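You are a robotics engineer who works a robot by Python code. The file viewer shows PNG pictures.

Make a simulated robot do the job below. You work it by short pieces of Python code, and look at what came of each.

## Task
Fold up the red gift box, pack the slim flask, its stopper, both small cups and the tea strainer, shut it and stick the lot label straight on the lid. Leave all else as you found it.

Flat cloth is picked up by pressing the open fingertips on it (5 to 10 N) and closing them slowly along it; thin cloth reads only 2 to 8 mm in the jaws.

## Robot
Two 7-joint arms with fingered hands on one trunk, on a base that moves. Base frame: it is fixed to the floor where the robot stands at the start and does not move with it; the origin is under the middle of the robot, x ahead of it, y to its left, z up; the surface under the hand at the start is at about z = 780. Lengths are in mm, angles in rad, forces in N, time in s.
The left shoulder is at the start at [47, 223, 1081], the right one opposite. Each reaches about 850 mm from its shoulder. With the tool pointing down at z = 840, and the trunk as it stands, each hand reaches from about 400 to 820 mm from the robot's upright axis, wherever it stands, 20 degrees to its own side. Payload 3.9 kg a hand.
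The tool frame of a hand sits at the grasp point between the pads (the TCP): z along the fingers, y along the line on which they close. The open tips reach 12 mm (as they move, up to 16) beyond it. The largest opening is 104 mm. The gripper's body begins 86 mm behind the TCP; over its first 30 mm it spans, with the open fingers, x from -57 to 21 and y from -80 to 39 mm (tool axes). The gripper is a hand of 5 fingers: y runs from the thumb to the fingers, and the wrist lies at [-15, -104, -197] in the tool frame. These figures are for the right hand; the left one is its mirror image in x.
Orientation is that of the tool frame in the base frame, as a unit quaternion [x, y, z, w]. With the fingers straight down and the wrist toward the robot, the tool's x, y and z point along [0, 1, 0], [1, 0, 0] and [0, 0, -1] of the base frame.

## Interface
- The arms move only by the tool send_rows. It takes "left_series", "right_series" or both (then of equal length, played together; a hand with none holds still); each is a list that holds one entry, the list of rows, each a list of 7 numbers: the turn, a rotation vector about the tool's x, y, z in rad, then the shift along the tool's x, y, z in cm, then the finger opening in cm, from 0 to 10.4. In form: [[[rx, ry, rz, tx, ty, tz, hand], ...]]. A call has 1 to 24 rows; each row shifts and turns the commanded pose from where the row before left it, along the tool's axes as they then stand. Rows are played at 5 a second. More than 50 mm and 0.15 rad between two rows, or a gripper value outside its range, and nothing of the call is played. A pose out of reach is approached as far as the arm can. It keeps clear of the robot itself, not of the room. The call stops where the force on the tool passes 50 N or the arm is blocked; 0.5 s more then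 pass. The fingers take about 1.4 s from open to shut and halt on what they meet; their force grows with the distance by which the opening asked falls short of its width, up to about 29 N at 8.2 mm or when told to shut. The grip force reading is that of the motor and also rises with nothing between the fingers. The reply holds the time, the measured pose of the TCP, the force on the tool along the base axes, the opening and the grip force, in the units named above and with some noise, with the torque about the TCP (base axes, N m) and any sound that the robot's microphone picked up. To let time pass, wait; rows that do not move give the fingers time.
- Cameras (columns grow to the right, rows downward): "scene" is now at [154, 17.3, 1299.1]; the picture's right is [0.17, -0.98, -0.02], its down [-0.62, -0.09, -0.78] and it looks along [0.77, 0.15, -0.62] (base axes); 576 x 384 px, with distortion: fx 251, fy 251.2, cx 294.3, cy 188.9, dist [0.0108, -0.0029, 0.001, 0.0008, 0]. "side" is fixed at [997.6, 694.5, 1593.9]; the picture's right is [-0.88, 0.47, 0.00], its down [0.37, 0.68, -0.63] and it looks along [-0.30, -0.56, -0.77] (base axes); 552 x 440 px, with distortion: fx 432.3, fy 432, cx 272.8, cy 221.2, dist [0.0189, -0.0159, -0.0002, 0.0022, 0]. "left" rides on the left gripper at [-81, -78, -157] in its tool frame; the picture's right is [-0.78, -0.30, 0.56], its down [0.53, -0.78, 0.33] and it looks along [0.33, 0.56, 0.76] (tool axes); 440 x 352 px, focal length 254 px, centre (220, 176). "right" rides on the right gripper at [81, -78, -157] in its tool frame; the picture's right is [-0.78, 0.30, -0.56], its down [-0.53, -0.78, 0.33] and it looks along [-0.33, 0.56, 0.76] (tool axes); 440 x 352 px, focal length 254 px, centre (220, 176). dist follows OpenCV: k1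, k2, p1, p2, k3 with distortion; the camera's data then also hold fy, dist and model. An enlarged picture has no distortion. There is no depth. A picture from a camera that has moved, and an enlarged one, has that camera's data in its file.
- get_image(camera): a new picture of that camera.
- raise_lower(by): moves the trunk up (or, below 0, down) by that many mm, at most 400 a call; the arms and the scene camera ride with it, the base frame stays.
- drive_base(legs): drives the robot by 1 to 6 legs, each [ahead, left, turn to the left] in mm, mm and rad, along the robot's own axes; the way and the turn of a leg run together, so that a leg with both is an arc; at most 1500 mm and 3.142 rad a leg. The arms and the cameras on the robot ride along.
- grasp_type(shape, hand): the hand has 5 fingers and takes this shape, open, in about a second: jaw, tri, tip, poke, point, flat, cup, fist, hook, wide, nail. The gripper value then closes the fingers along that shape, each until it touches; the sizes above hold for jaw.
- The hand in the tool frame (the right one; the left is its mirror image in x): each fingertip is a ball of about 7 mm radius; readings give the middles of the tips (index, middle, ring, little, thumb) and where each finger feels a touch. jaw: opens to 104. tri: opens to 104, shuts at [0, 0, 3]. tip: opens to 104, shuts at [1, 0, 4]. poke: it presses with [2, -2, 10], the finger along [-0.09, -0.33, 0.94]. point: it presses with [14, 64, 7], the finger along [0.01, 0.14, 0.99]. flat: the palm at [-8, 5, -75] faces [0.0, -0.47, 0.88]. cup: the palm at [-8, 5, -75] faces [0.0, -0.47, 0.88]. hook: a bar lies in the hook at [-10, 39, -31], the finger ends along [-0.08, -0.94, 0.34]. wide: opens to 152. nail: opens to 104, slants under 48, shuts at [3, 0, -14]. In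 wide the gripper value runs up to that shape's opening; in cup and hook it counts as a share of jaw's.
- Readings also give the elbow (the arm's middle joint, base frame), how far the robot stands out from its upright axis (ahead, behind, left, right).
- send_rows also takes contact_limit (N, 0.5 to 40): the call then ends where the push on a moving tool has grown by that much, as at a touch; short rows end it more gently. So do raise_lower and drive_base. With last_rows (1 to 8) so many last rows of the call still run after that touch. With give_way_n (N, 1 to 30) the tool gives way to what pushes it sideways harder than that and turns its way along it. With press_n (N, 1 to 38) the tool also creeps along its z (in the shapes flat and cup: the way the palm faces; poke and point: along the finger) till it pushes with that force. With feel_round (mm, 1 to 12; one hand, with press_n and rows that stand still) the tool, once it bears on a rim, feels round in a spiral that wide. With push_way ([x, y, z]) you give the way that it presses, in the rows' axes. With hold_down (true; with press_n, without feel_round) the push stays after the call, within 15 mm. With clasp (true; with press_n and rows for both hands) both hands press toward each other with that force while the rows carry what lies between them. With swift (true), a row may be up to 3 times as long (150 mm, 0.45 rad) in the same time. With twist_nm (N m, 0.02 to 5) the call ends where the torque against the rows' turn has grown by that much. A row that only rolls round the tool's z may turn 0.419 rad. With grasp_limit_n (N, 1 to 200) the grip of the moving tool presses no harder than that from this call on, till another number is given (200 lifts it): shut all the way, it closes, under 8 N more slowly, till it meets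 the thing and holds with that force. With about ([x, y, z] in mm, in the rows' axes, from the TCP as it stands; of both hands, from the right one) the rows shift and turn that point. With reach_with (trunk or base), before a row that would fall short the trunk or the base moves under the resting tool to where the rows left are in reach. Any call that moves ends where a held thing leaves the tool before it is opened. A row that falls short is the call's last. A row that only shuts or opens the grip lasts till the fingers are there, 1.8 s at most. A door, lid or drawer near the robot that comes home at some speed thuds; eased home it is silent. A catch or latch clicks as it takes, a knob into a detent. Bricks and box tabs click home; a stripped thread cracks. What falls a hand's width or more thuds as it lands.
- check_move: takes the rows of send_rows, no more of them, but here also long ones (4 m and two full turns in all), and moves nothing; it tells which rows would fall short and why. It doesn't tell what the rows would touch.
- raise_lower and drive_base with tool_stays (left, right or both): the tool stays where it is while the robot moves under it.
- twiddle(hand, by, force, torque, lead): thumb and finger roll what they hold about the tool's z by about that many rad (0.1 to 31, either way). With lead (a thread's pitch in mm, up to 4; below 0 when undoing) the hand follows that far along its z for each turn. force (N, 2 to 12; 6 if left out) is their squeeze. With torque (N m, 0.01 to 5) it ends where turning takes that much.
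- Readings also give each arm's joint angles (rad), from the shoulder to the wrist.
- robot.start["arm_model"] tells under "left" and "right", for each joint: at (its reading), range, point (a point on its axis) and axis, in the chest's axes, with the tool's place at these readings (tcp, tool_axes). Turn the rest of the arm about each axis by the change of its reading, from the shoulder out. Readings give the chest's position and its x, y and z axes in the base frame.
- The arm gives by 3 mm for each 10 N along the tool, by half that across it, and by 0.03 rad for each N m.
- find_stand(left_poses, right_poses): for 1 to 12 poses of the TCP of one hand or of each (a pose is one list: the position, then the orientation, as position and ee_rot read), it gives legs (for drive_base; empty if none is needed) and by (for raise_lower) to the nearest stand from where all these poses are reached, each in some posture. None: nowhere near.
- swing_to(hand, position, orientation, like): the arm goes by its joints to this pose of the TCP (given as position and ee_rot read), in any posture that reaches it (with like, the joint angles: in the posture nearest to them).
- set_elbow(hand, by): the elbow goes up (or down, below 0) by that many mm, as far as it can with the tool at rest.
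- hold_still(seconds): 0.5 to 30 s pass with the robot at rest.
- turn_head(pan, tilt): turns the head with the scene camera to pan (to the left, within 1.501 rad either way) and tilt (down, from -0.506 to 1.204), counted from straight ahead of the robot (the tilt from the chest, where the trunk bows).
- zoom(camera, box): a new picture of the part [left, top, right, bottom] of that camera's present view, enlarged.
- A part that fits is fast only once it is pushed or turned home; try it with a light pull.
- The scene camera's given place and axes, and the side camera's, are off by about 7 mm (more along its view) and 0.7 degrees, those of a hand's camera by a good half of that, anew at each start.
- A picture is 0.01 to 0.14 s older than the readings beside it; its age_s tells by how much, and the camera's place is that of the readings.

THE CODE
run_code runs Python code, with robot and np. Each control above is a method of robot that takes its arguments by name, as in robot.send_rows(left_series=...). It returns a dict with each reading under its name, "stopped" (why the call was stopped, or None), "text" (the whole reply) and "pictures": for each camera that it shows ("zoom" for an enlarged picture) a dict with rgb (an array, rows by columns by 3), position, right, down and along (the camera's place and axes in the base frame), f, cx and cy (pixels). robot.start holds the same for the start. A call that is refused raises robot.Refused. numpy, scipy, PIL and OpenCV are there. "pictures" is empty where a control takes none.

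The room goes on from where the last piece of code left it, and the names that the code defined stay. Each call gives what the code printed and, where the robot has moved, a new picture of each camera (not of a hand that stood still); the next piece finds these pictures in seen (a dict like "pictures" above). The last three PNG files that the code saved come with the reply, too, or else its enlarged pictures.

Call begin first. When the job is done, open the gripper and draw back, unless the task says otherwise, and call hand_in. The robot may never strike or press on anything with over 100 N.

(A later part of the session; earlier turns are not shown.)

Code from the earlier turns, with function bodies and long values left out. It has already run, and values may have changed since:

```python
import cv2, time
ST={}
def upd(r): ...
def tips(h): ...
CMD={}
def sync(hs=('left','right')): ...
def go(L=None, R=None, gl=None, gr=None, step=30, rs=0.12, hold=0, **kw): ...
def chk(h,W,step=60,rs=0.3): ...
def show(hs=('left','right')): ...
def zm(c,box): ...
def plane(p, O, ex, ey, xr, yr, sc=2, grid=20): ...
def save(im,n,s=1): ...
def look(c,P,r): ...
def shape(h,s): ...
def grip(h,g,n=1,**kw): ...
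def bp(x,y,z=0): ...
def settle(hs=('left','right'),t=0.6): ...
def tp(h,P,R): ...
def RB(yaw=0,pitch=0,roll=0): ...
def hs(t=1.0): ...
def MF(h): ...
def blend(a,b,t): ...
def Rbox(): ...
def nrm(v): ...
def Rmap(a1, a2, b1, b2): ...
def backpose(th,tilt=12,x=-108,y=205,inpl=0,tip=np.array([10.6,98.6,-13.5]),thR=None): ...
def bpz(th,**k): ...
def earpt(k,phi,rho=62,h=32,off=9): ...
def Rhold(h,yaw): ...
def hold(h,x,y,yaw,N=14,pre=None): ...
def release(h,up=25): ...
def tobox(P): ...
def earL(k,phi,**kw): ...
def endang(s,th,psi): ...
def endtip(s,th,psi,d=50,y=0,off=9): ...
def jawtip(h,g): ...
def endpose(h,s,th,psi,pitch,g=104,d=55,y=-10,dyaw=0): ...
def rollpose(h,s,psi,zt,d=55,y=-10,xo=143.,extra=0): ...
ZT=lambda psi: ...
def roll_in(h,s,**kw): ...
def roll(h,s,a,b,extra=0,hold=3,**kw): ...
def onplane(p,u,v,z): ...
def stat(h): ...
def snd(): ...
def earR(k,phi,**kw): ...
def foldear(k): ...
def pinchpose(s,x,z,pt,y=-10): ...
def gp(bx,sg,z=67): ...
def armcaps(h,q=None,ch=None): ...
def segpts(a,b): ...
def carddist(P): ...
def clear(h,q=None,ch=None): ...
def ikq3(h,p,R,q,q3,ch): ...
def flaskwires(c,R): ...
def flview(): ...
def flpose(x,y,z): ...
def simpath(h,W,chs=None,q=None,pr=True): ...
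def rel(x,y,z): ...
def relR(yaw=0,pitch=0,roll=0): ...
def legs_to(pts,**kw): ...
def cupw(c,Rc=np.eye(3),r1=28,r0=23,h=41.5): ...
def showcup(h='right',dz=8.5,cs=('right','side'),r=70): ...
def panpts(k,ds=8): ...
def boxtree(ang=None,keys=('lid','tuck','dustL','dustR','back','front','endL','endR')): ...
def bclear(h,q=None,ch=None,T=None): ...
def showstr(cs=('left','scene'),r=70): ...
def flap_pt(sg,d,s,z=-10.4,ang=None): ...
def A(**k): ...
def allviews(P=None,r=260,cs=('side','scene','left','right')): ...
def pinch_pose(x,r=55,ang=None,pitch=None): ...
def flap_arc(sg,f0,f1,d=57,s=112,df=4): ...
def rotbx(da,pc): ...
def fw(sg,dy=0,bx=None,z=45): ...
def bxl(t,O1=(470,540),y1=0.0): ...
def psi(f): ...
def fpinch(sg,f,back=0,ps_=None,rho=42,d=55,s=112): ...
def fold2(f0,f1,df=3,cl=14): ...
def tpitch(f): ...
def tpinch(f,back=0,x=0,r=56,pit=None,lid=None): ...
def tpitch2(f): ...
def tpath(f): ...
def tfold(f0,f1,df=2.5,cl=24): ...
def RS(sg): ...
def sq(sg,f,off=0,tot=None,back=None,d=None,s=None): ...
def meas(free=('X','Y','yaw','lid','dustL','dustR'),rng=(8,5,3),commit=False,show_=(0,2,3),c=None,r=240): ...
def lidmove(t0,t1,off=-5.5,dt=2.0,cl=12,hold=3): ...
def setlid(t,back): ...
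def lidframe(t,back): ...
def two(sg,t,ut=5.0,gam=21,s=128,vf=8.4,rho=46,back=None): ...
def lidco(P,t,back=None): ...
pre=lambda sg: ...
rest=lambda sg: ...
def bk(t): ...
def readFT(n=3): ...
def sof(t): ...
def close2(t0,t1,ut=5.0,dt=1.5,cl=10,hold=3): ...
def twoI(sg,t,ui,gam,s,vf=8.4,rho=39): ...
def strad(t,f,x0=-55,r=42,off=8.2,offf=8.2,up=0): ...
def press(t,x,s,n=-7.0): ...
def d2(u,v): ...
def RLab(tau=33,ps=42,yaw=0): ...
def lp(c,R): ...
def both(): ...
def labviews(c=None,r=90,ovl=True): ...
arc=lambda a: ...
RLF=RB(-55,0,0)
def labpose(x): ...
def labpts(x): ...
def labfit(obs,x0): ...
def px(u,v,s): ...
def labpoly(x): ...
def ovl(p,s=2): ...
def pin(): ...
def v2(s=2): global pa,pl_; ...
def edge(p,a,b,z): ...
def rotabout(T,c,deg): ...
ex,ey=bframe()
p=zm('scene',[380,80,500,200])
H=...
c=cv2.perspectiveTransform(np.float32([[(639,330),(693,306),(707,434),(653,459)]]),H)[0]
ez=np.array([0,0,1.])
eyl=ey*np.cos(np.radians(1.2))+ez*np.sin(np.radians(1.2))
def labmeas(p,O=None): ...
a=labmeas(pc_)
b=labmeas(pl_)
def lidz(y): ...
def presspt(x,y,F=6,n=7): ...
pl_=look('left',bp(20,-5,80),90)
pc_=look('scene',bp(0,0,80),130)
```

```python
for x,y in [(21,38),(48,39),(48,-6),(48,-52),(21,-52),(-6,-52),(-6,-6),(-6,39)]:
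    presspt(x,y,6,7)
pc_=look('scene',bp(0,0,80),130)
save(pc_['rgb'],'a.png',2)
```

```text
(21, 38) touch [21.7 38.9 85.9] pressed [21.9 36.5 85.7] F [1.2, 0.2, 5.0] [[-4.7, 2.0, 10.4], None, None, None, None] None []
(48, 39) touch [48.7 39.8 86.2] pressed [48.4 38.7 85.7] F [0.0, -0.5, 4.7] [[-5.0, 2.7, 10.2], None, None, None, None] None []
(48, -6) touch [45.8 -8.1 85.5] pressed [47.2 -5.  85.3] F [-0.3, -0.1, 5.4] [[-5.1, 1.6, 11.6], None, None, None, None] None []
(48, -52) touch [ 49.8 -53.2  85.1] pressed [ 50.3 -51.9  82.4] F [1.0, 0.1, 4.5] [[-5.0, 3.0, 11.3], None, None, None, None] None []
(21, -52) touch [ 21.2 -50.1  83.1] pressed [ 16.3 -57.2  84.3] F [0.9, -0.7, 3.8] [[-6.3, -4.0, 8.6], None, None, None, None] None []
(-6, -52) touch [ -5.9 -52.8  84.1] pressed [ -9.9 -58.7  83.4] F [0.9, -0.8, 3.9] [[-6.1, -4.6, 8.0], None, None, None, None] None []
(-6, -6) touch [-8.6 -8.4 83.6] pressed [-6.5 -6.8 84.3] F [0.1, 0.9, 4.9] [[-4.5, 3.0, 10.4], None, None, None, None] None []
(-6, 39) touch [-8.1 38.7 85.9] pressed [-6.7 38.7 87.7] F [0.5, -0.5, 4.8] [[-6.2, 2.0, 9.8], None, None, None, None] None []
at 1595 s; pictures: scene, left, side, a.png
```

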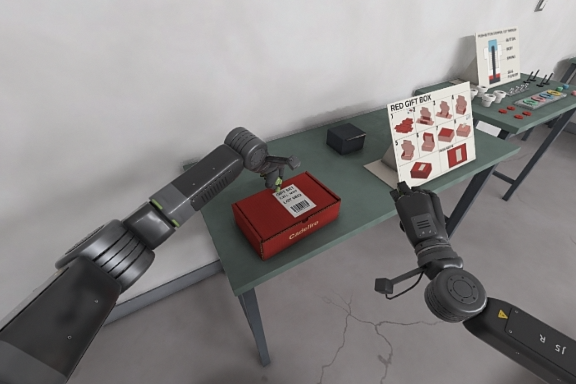

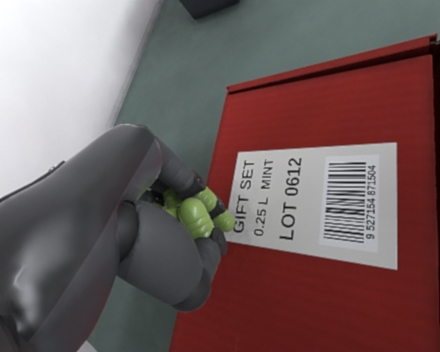

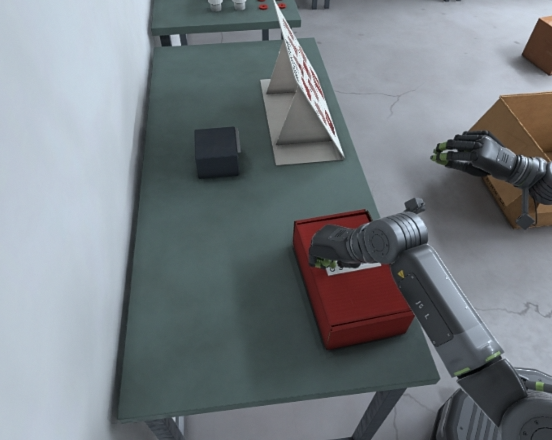

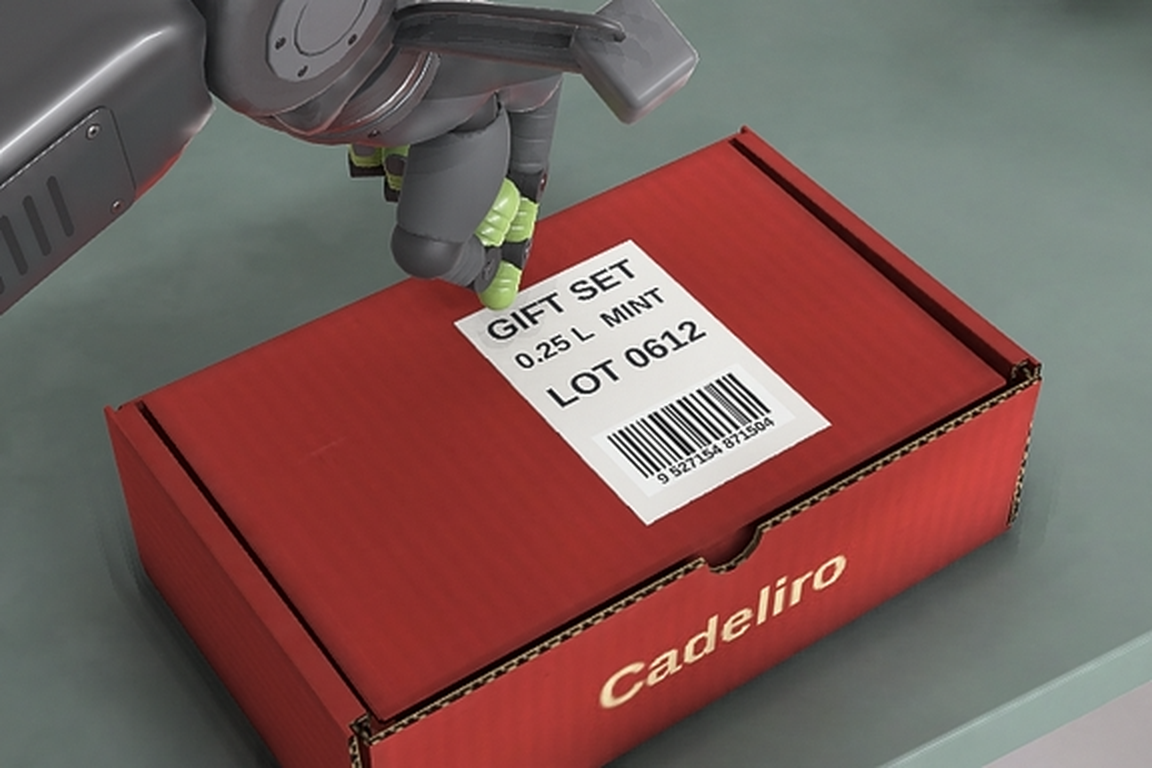

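```python
def wipe(a,b,F=6):
    settle(('left',),0.5)
    go(L=tp('left',bp(*a,lidz(a[1])+7+10),RLF),step=12,hold=1,verbose=False)
    settle(('left',),0.5)
    r=go(L=tp('left',bp(*a,lidz(a[1])+7-4),RLF),step=1.5,contact_limit=1.5,verbose=False)
    r=grip('left',0,n=5,press_n=F,push_way=[0,0,1],verbose=False)
    sync(['left']); T_=CMD['left']; s=tobox(tips('left')[0]).round(1)
    r=go(L=(T_[0]+Rbox()@[b[0]-a[0],b[1]-a[1],lidz(b[1])-lidz(a[1])],T_[1]),step=4,hold=2,press_n=F,push_way=[0,0,1],verbose=False)
    print(a,b,'from',s,'to',tobox(tips('left')[0]).round(1),'F',MF('left'),r['stopped'],snd())
    sync(['left']); T_=CMD['left']
    go(L=(T_[0]+[0,0,14],T_[1]),step=5,verbose=False)
wipe((21,-48),(21,42),6)
pc_=look('scene',bp(0,0,80),130)
save(pc_['rgb'],'a.png',2)
```

```text
(21, -48) (21, 42) from [ 15.3 -52.6  84.6] to [13.2 38.7 87.1] F [0.6, -0.6, 3.2] None []
at 1610 s; pictures: scene, left, side, a.png
```

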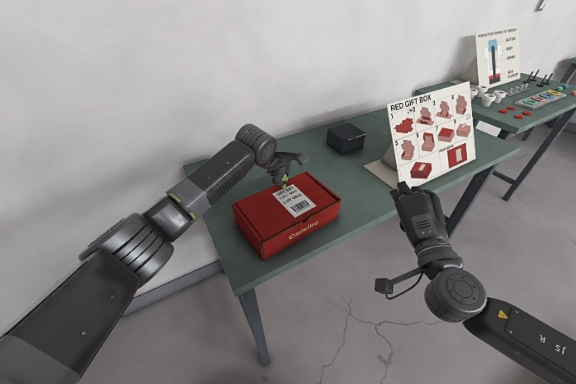

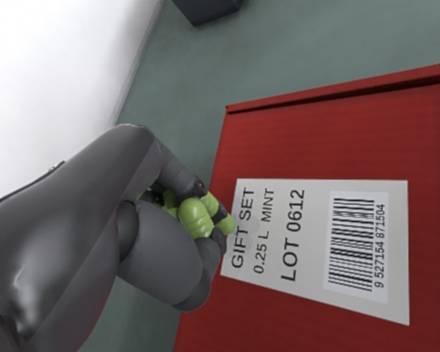

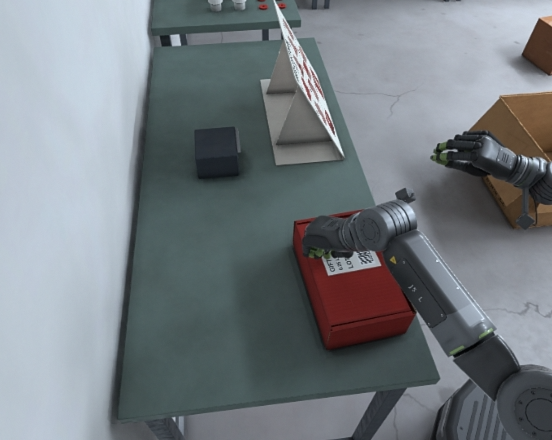

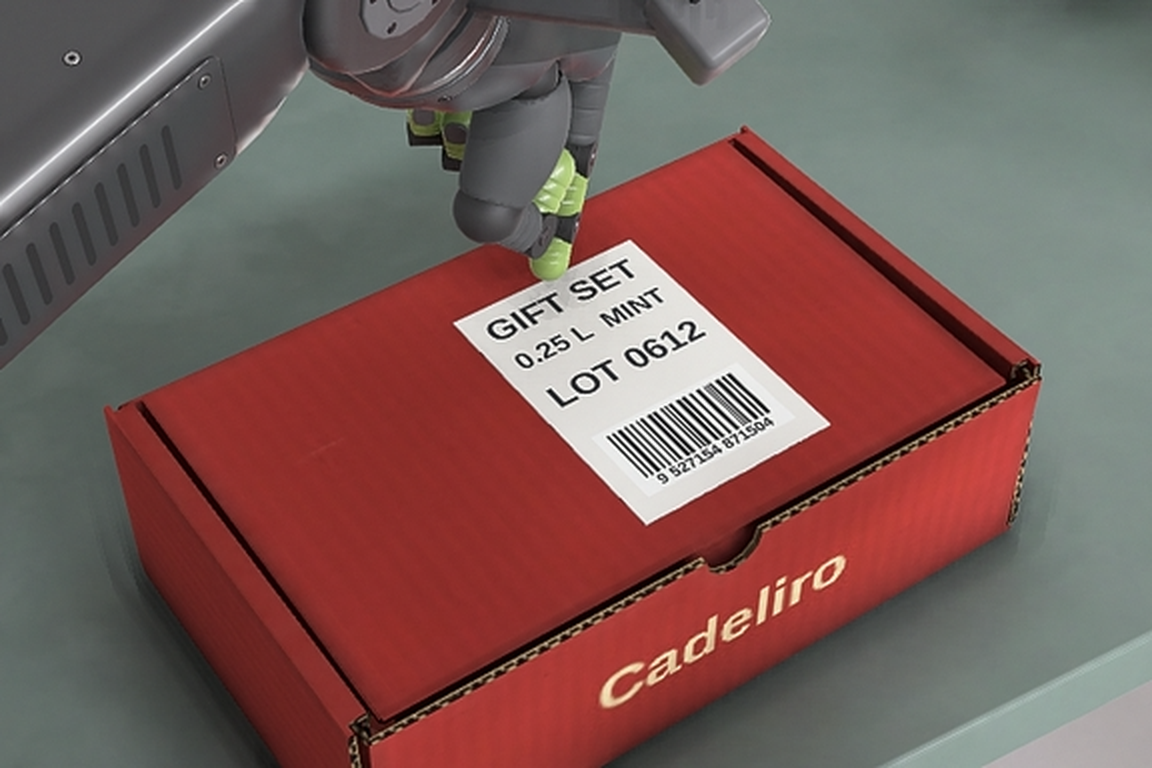

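```python
RLF0=RLF.copy(); RLF=RB(-55,10,0)
simpath('left',[tp('left',bp(21,42,105),RLF),tp('left',bp(48,-52,86),RLF),tp('left',bp(-6,-52,86),RLF),tp('left',bp(-6,42,86),RLF)])
wipe((48,40),(48,-52),6)
wipe((-5,-50),(-5,40),6)
presspt(21,-6,9,12)
pc_=look('scene',bp(0,0,80),130)
save(pc_['rgb'],'a.png',2)
```

```text
[501. 525. 893.] err 0.0 mj 0.74 elb [ 323.  920. 1013.] {'upper': 710, 'fore': 437, 'wrist': 423, 'hand': 346, 'cam': 385}
[410. 489. 874.] err 0.0 mj 0.66 elb [303. 899. 990.] {'upper': 706, 'fore': 434, 'wrist': 425, 'hand': 318, 'cam': 389}
[405. 543. 874.] err 0.0 mj 0.8 elb [313. 952. 981.] {'upper': 730, 'fore': 460, 'wrist': 451, 'hand': 345, 'cam': 414}
[499. 552. 874.] err 0.0 mj 0.83 elb [ 327.  951. 1005.] {'upper': 754, 'fore': 475, 'wrist': 462, 'hand': 372, 'cam': 420}
(48, 40) (48, -52) from [49.2 38.6 84.2] to [ 44.3 -56.3  83.5] F [-0.5, 0.9, 4.9] None []
(-5, -50) (-5, 40) from [ -4.  -50.   81.6] to [-3.7 41.2 86.2] F [-0.2, 1.3, 4.4] None []
(21, -6) touch [24.1 -5.9 83.6] pressed [22.6 -5.4 83.8] F [-0.6, 0.6, 7.7] [[-4.4, 2.8, 10.6], None, None, None, None] None []
at 1646 s; pictures: scene, left, side, a.png
```

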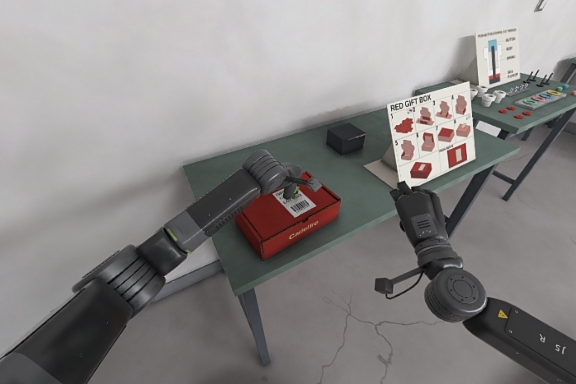

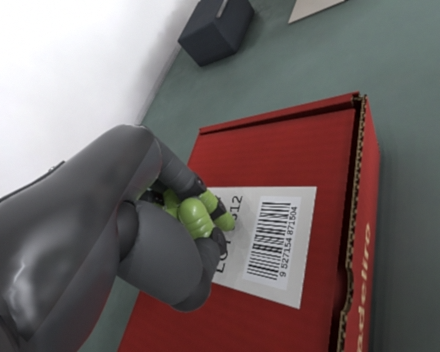

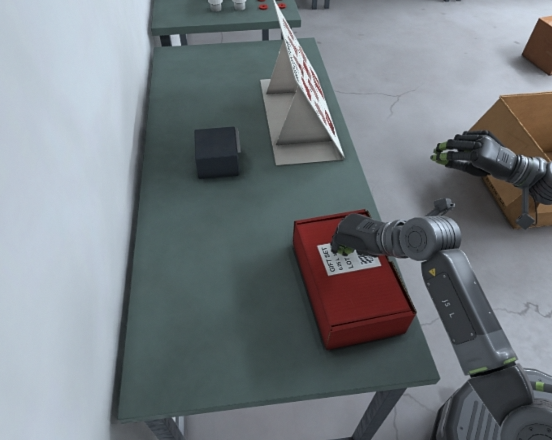

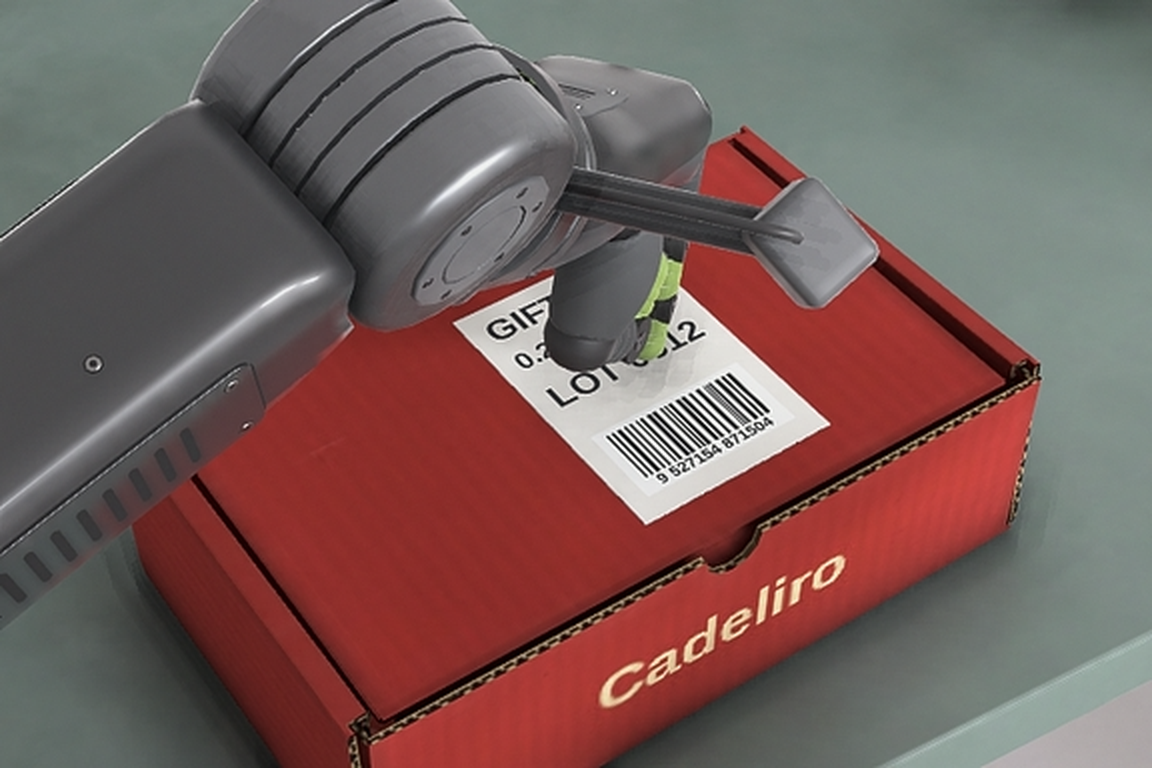

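```python
sync(['left']); T_=CMD['left']
W=[(T_[0]+[0,0,110],T_[1]),(np.array([330.,680,1010]),RB(-45,15,0)),(np.array([270.,800,1010]),RB(-35,15,0))]
simpath('left',W)
print(chk('left',W))
```

```text
[454. 518. 987.] err 0.0 mj 0.74 elb [ 341.  915. 1063.] {'upper': 721, 'fore': 455, 'wrist': 445, 'hand': 344, 'cam': 406}
[ 330.  680. 1010.] err 0.1 mj 0.18 elb [ 362. 1057. 1169.] {'upper': 752, 'fore': 500, 'wrist': 492, 'hand': 380, 'cam': 454}
[ 270.  800. 1010.] err 173.8 mj 0.0 elb [ 335. 1136. 1207.] {'upper': 886, 'fore': 696, 'wrist': 679, 'hand': 575, 'cam': 639}
left left hand would fall short: row 3 (row 3: joint 4 at its end (1 is at the shoulder); short by 81.0 mm and 0.105 rad; the last pose is in reach with the trunk moved by -200.0 mm; with reach_with the robot looks for a place from which the rows are in reach)
left fingertips at the last pose, as now bent (base frame): [[541.0, 644.0, 1008.0], [539.0, 664.0, 1055.0], [547.0, 679.0, 1062.0], [554.0, 690.0, 1067.0], [528.0, 654.0, 1049.0]]
{'stopped': None, 'text': 'left hand would fall short: row 3 (row 3: joint 4 at its end (1 is at the shoulder); short by 81.0 mm and 0.105 rad; the last pose is in reach with the trunk moved by -200.0 mm; with reach_with the robot looks for a place from which the rows are in reach)\nleft fingertips at the last pose, as now bent (base frame): [[541.0, 644.0, 1008.0], [539.0, 664.0, 1055.0], [547.0, 679.0, 1062.0], [554.0, 690.0, 1067.0], [528.0, 654.0, 1049.0]]', 'left hand would fall short': 'row 3 (row 3: joint 4 at its end (1 is at the shoulder); short by 81.0 mm and 0.105 rad; the last pose is in reach with the trunk moved by -200.0 mm; with reach_with the robot looks for a place from which the rows are in reach)', 'left fingertips at the last pose, as now bent (base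 frame)': [[541.0, 644.0, 1008.0], [539.0, 664.0, 1055.0], [547.0, 679.0, 1062.0], [554.0, 690.0, 1067.0], [528.0, 654.0, 1049.0]], 'pictures': {}}
at 1646 s; pictures: scene, side
```

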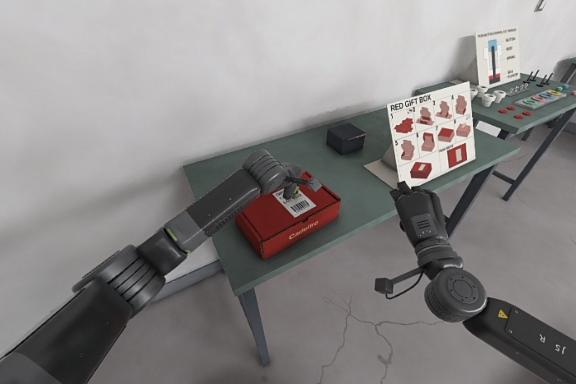

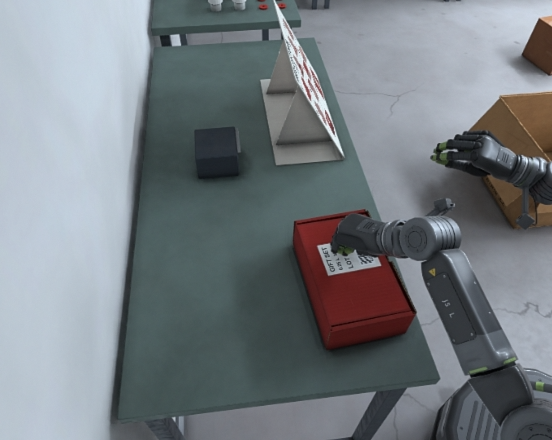

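```python
W=[(T_[0]+[0,0,110],T_[1]),(np.array([480.,780,1000]),RB(-25,15,0))]
q,out=simpath('left',W)
if max(o[0] for o in out)<3:
    r=go(L=W,step=25,hold=1)
    shape('left','jaw'); shape('right','jaw')
    settle(t=5); show()
    pc_=look('scene',bp(0,0,60),130); pb=look('side',bp(0,0,60),150)
    save(pc_['rgb'],'a.png',2); save(pb['rgb'],'b.png',2)
    a=labmeas(pc_); b=labmeas(pb); save(np.vstack([a,b]),'c.png',0.7)
```

```text
[454. 518. 987.] err 0.0 mj 0.74 elb [ 341.  915. 1063.] {'upper': 721, 'fore': 455, 'wrist': 445, 'hand': 344, 'cam': 406}
[ 480.  780. 1000.] err 0.0 mj 0.39 elb [ 334. 1146. 1131.] {'upper': 758, 'fore': 500, 'wrist': 491, 'hand': 386, 'cam': 447}
L p [ 482.679  780.982 1000.4  ] y [0.91, -0.32, 0.26] z [0.24, -0.09, -0.97] F [-0.259  0.114 -0.5  ] gap 0.0 gf 0.1 elb [ 320. 1112. 1019.] q [0.88, 0.88, -0.58, 2.12, 0.51, -1.65, 0.96]
L p [ 482.715  780.888 1000.4  ] y [0.91, -0.32, 0.26] z [0.24, -0.09, -0.97] F [ 1.222 -0.382 -0.6  ] gap 99.0 gf 0.0 elb [ 322. 1107. 1017.] q [0.88, 0.88, -0.58, 2.12, 0.51, -1.65, 0.96]
R p [233.482 366.873 971.   ] y [0.55, 0.08, 0.83] z [0.69, -0.61, -0.4] F [ 0.756 -0.564  0.2  ] gap 101.8 gf 0.1 elb [-257.  377.  966.] q [0.6, 0.87, -0.95, 2.06, -0.85, -0.82, 1.26]
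  >> None ['left_mean force: [-0.09, 0.0, 0.03]', 'right_mean force: [-0.24, -0.07, 0.01]']
L,R,far,near [(np.float64(-16.8), np.float64(0.59)), (np.float64(58.4), np.float64(0.49)), (np.float64(49.0), np.float64(0.77)), (np.float64(-64.7), np.float64(0.81))]
L,R,far,near [(np.float64(-17.2), np.float64(0.58)), (np.float64(58.5), np.float64(0.51)), (np.float64(51.5), np.float64(0.8)), (np.float64(-61.9), np.float64(0.81))]
at 1657 s; pictures: scene, right, left, side, a.png, b.png, c.png
```

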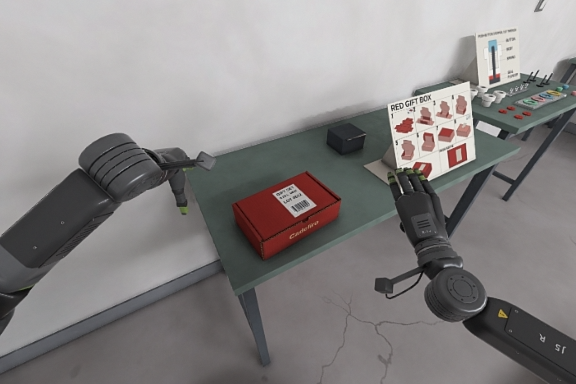

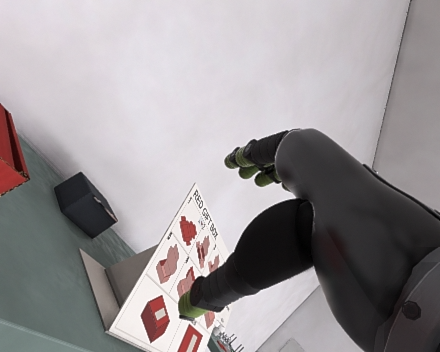

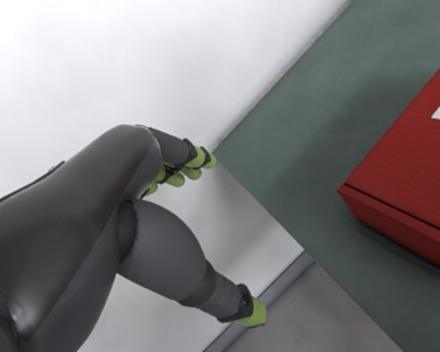

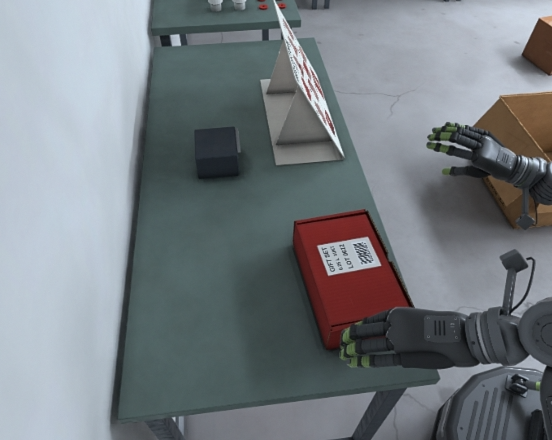

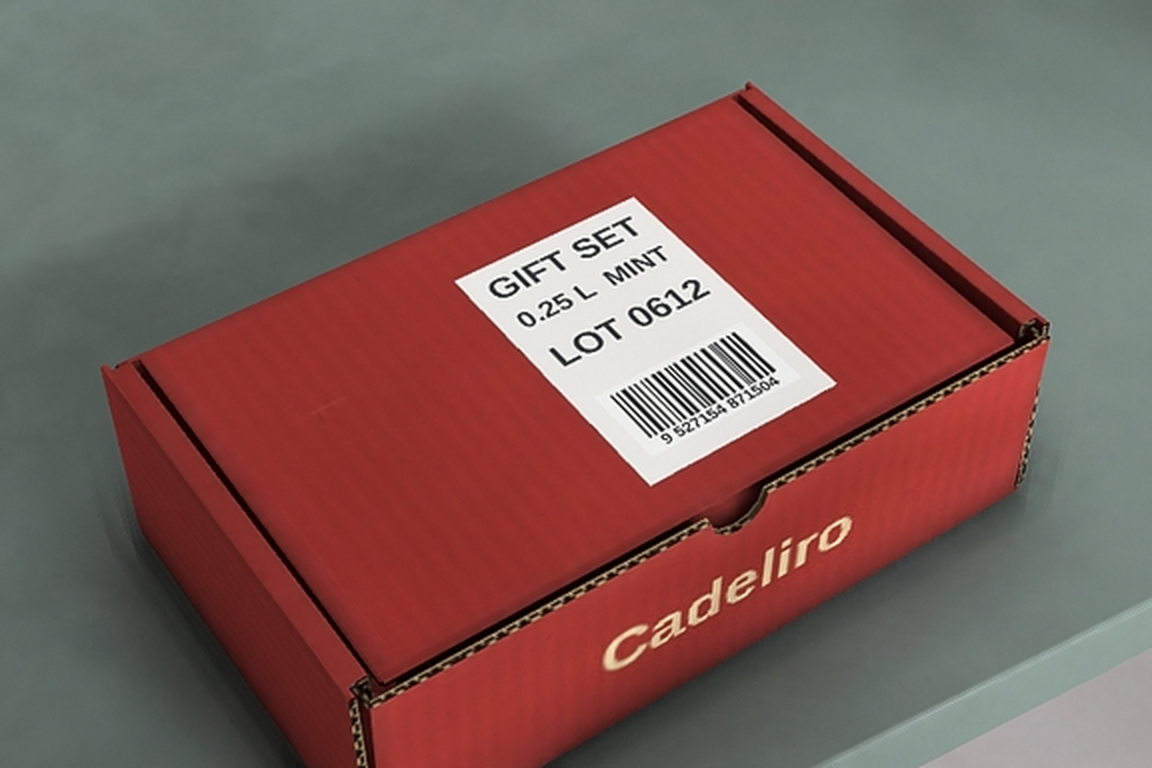

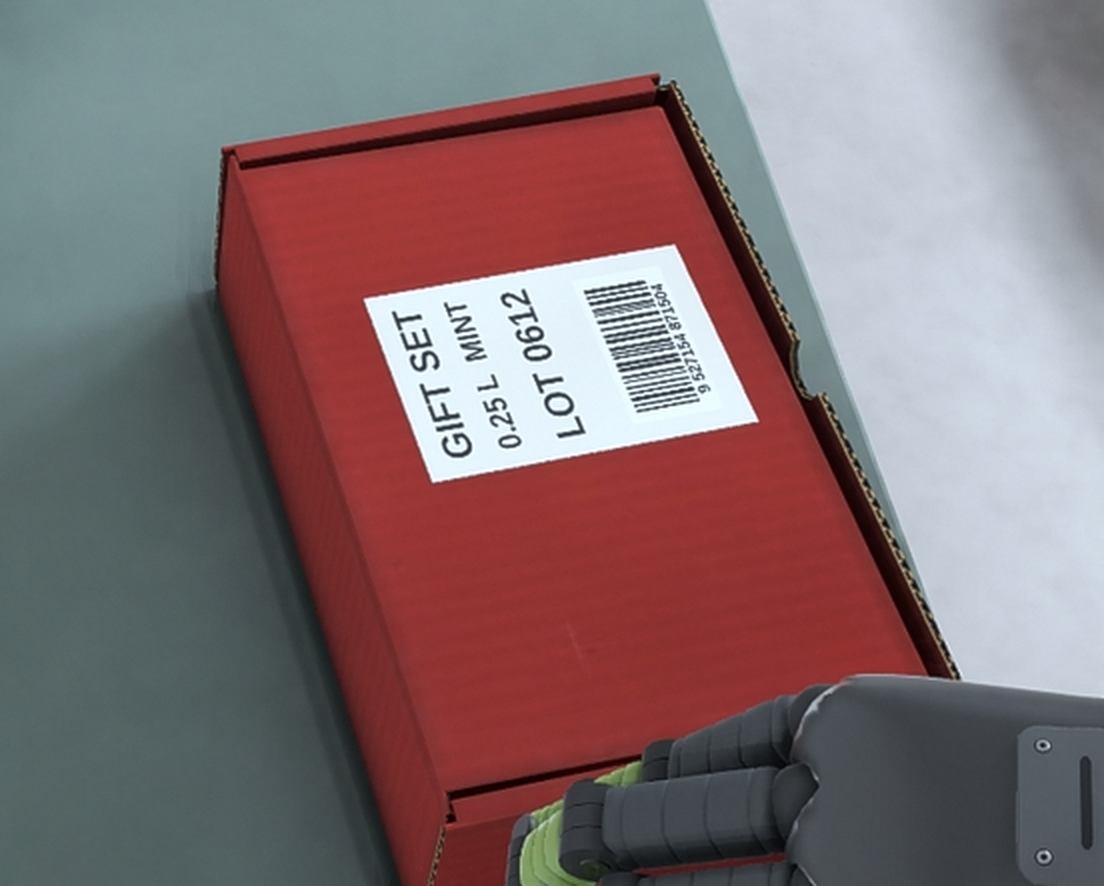

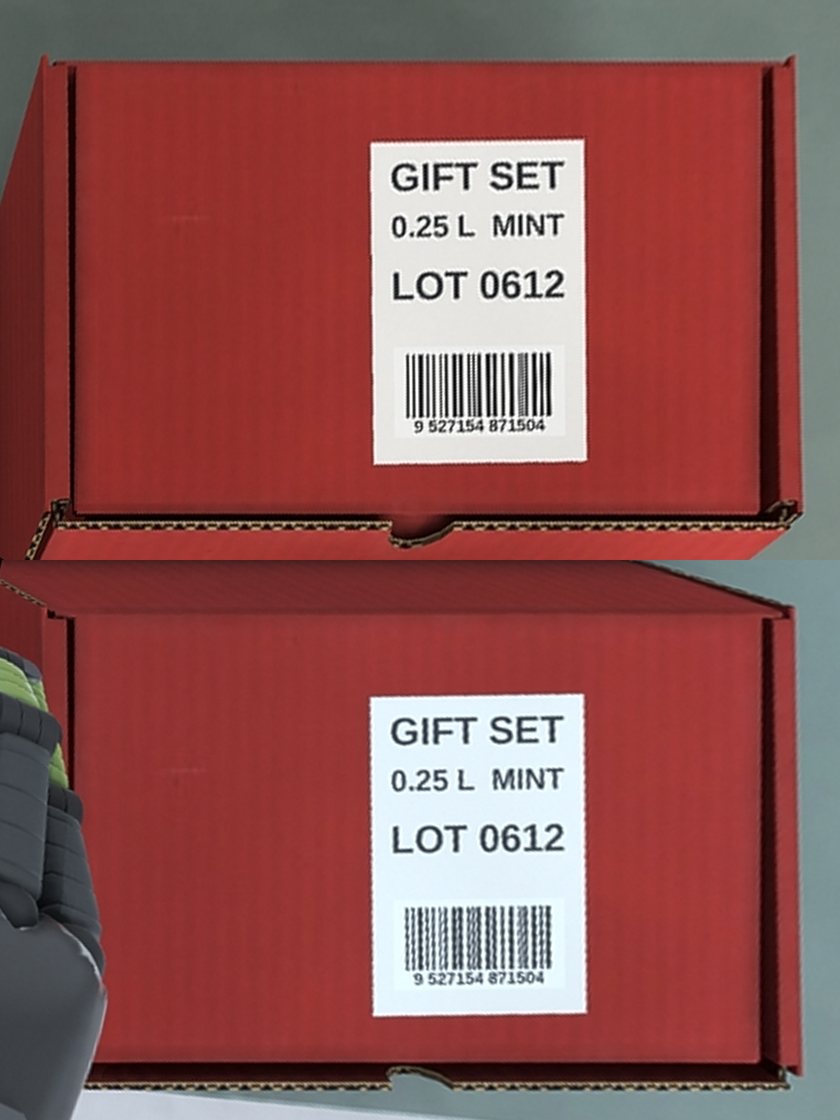

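```python
r=upd(robot.drive_base(legs=[[-150,0,0]],contact_limit=10)); print(r['stopped'])
settle(t=20); print(snd())
s0=robot.start['pictures']['side']['rgb']; s1=robot.get_image(camera='side')['pictures']['side']['rgb']
save(np.hstack([s0,s1]),'a.png',1.6)
pb=look('side',bp(0,0,60),170); save(pb['rgb'],'b.png',1.8)
b=labmeas(pb)
```

```text
None
[]
L,R,far,near [(np.float64(-17.1), np.float64(0.51)), (np.float64(58.4), np.float64(0.48)), (np.float64(51.4), np.float64(0.8)), (np.float64(-61.9), np.float64(0.82))]
at 1680 s; pictures: scene, right, left, side, a.png, b.png
```

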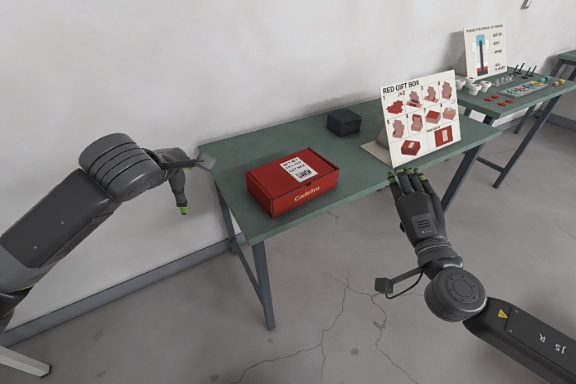

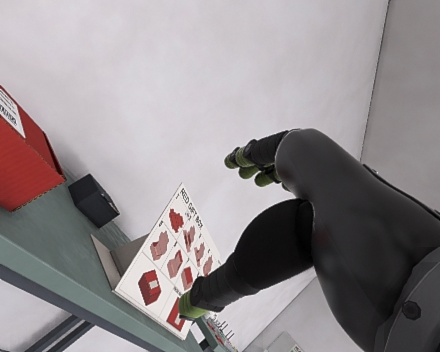

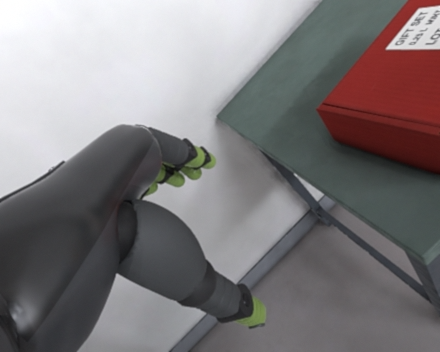

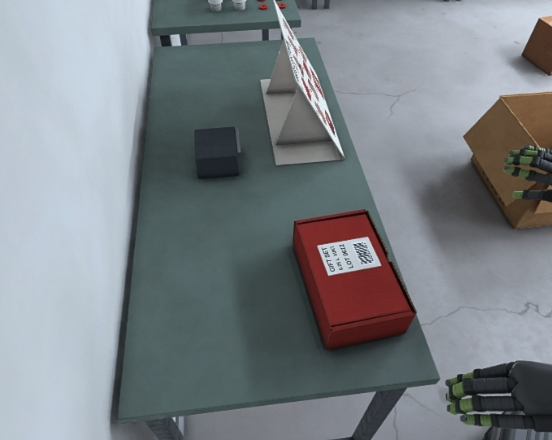

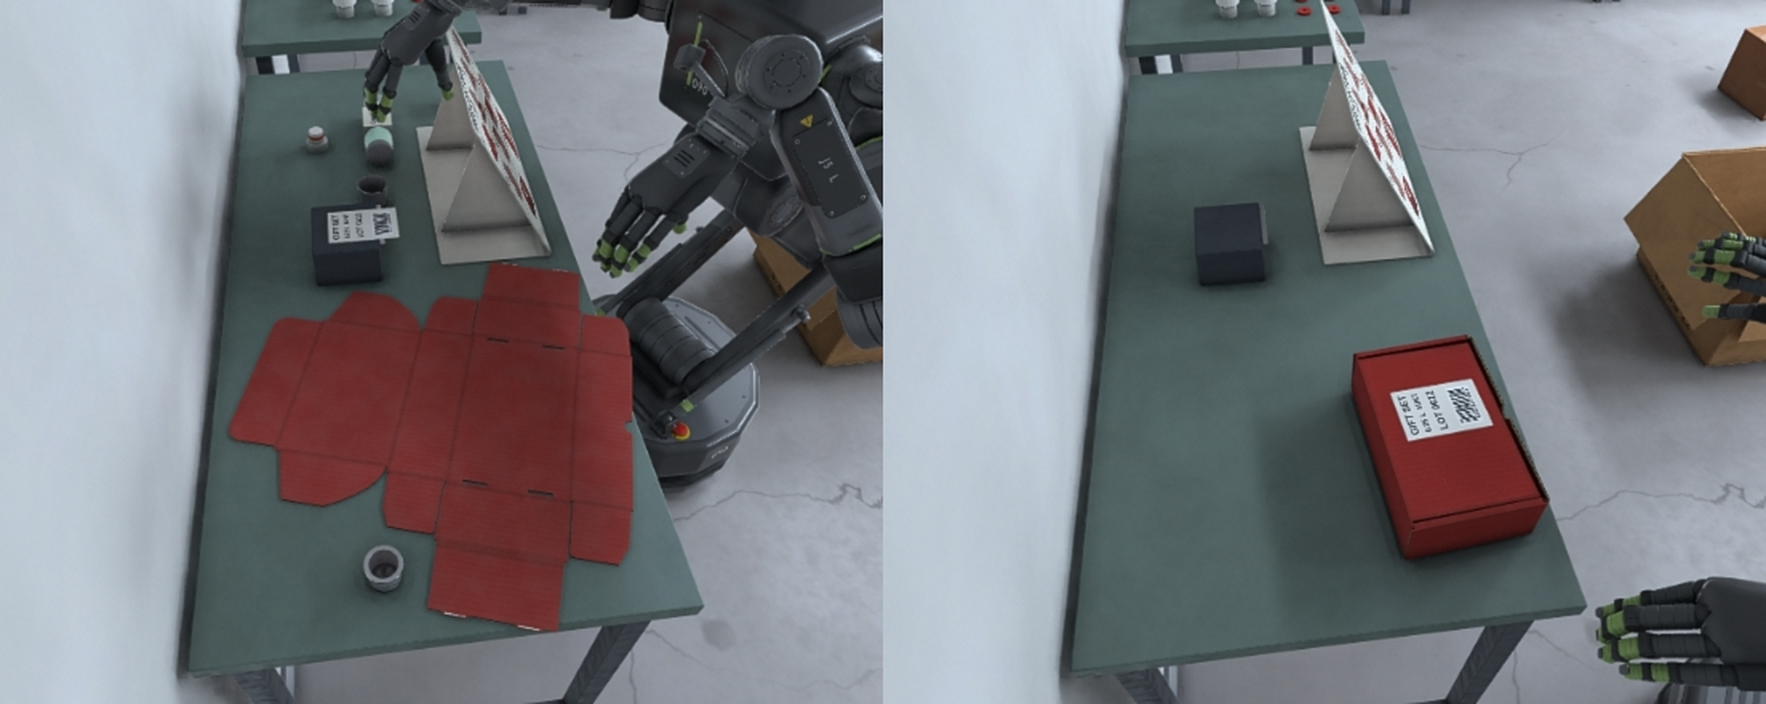

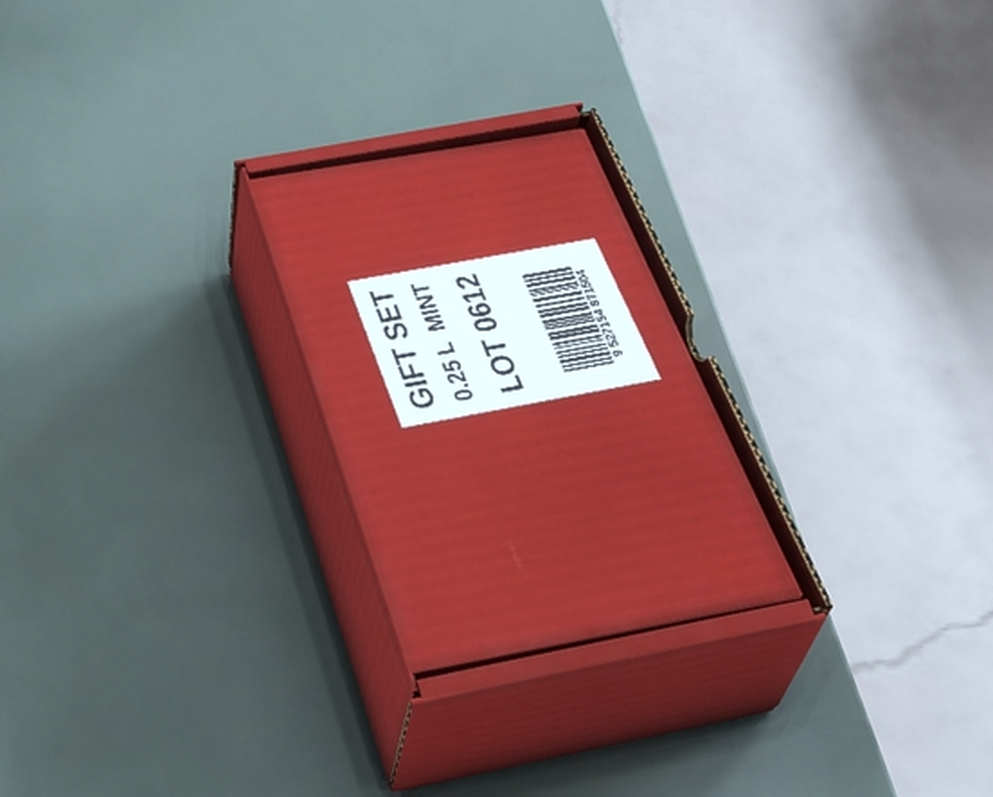

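Request:
hand_in()

```text
Handed in.
```

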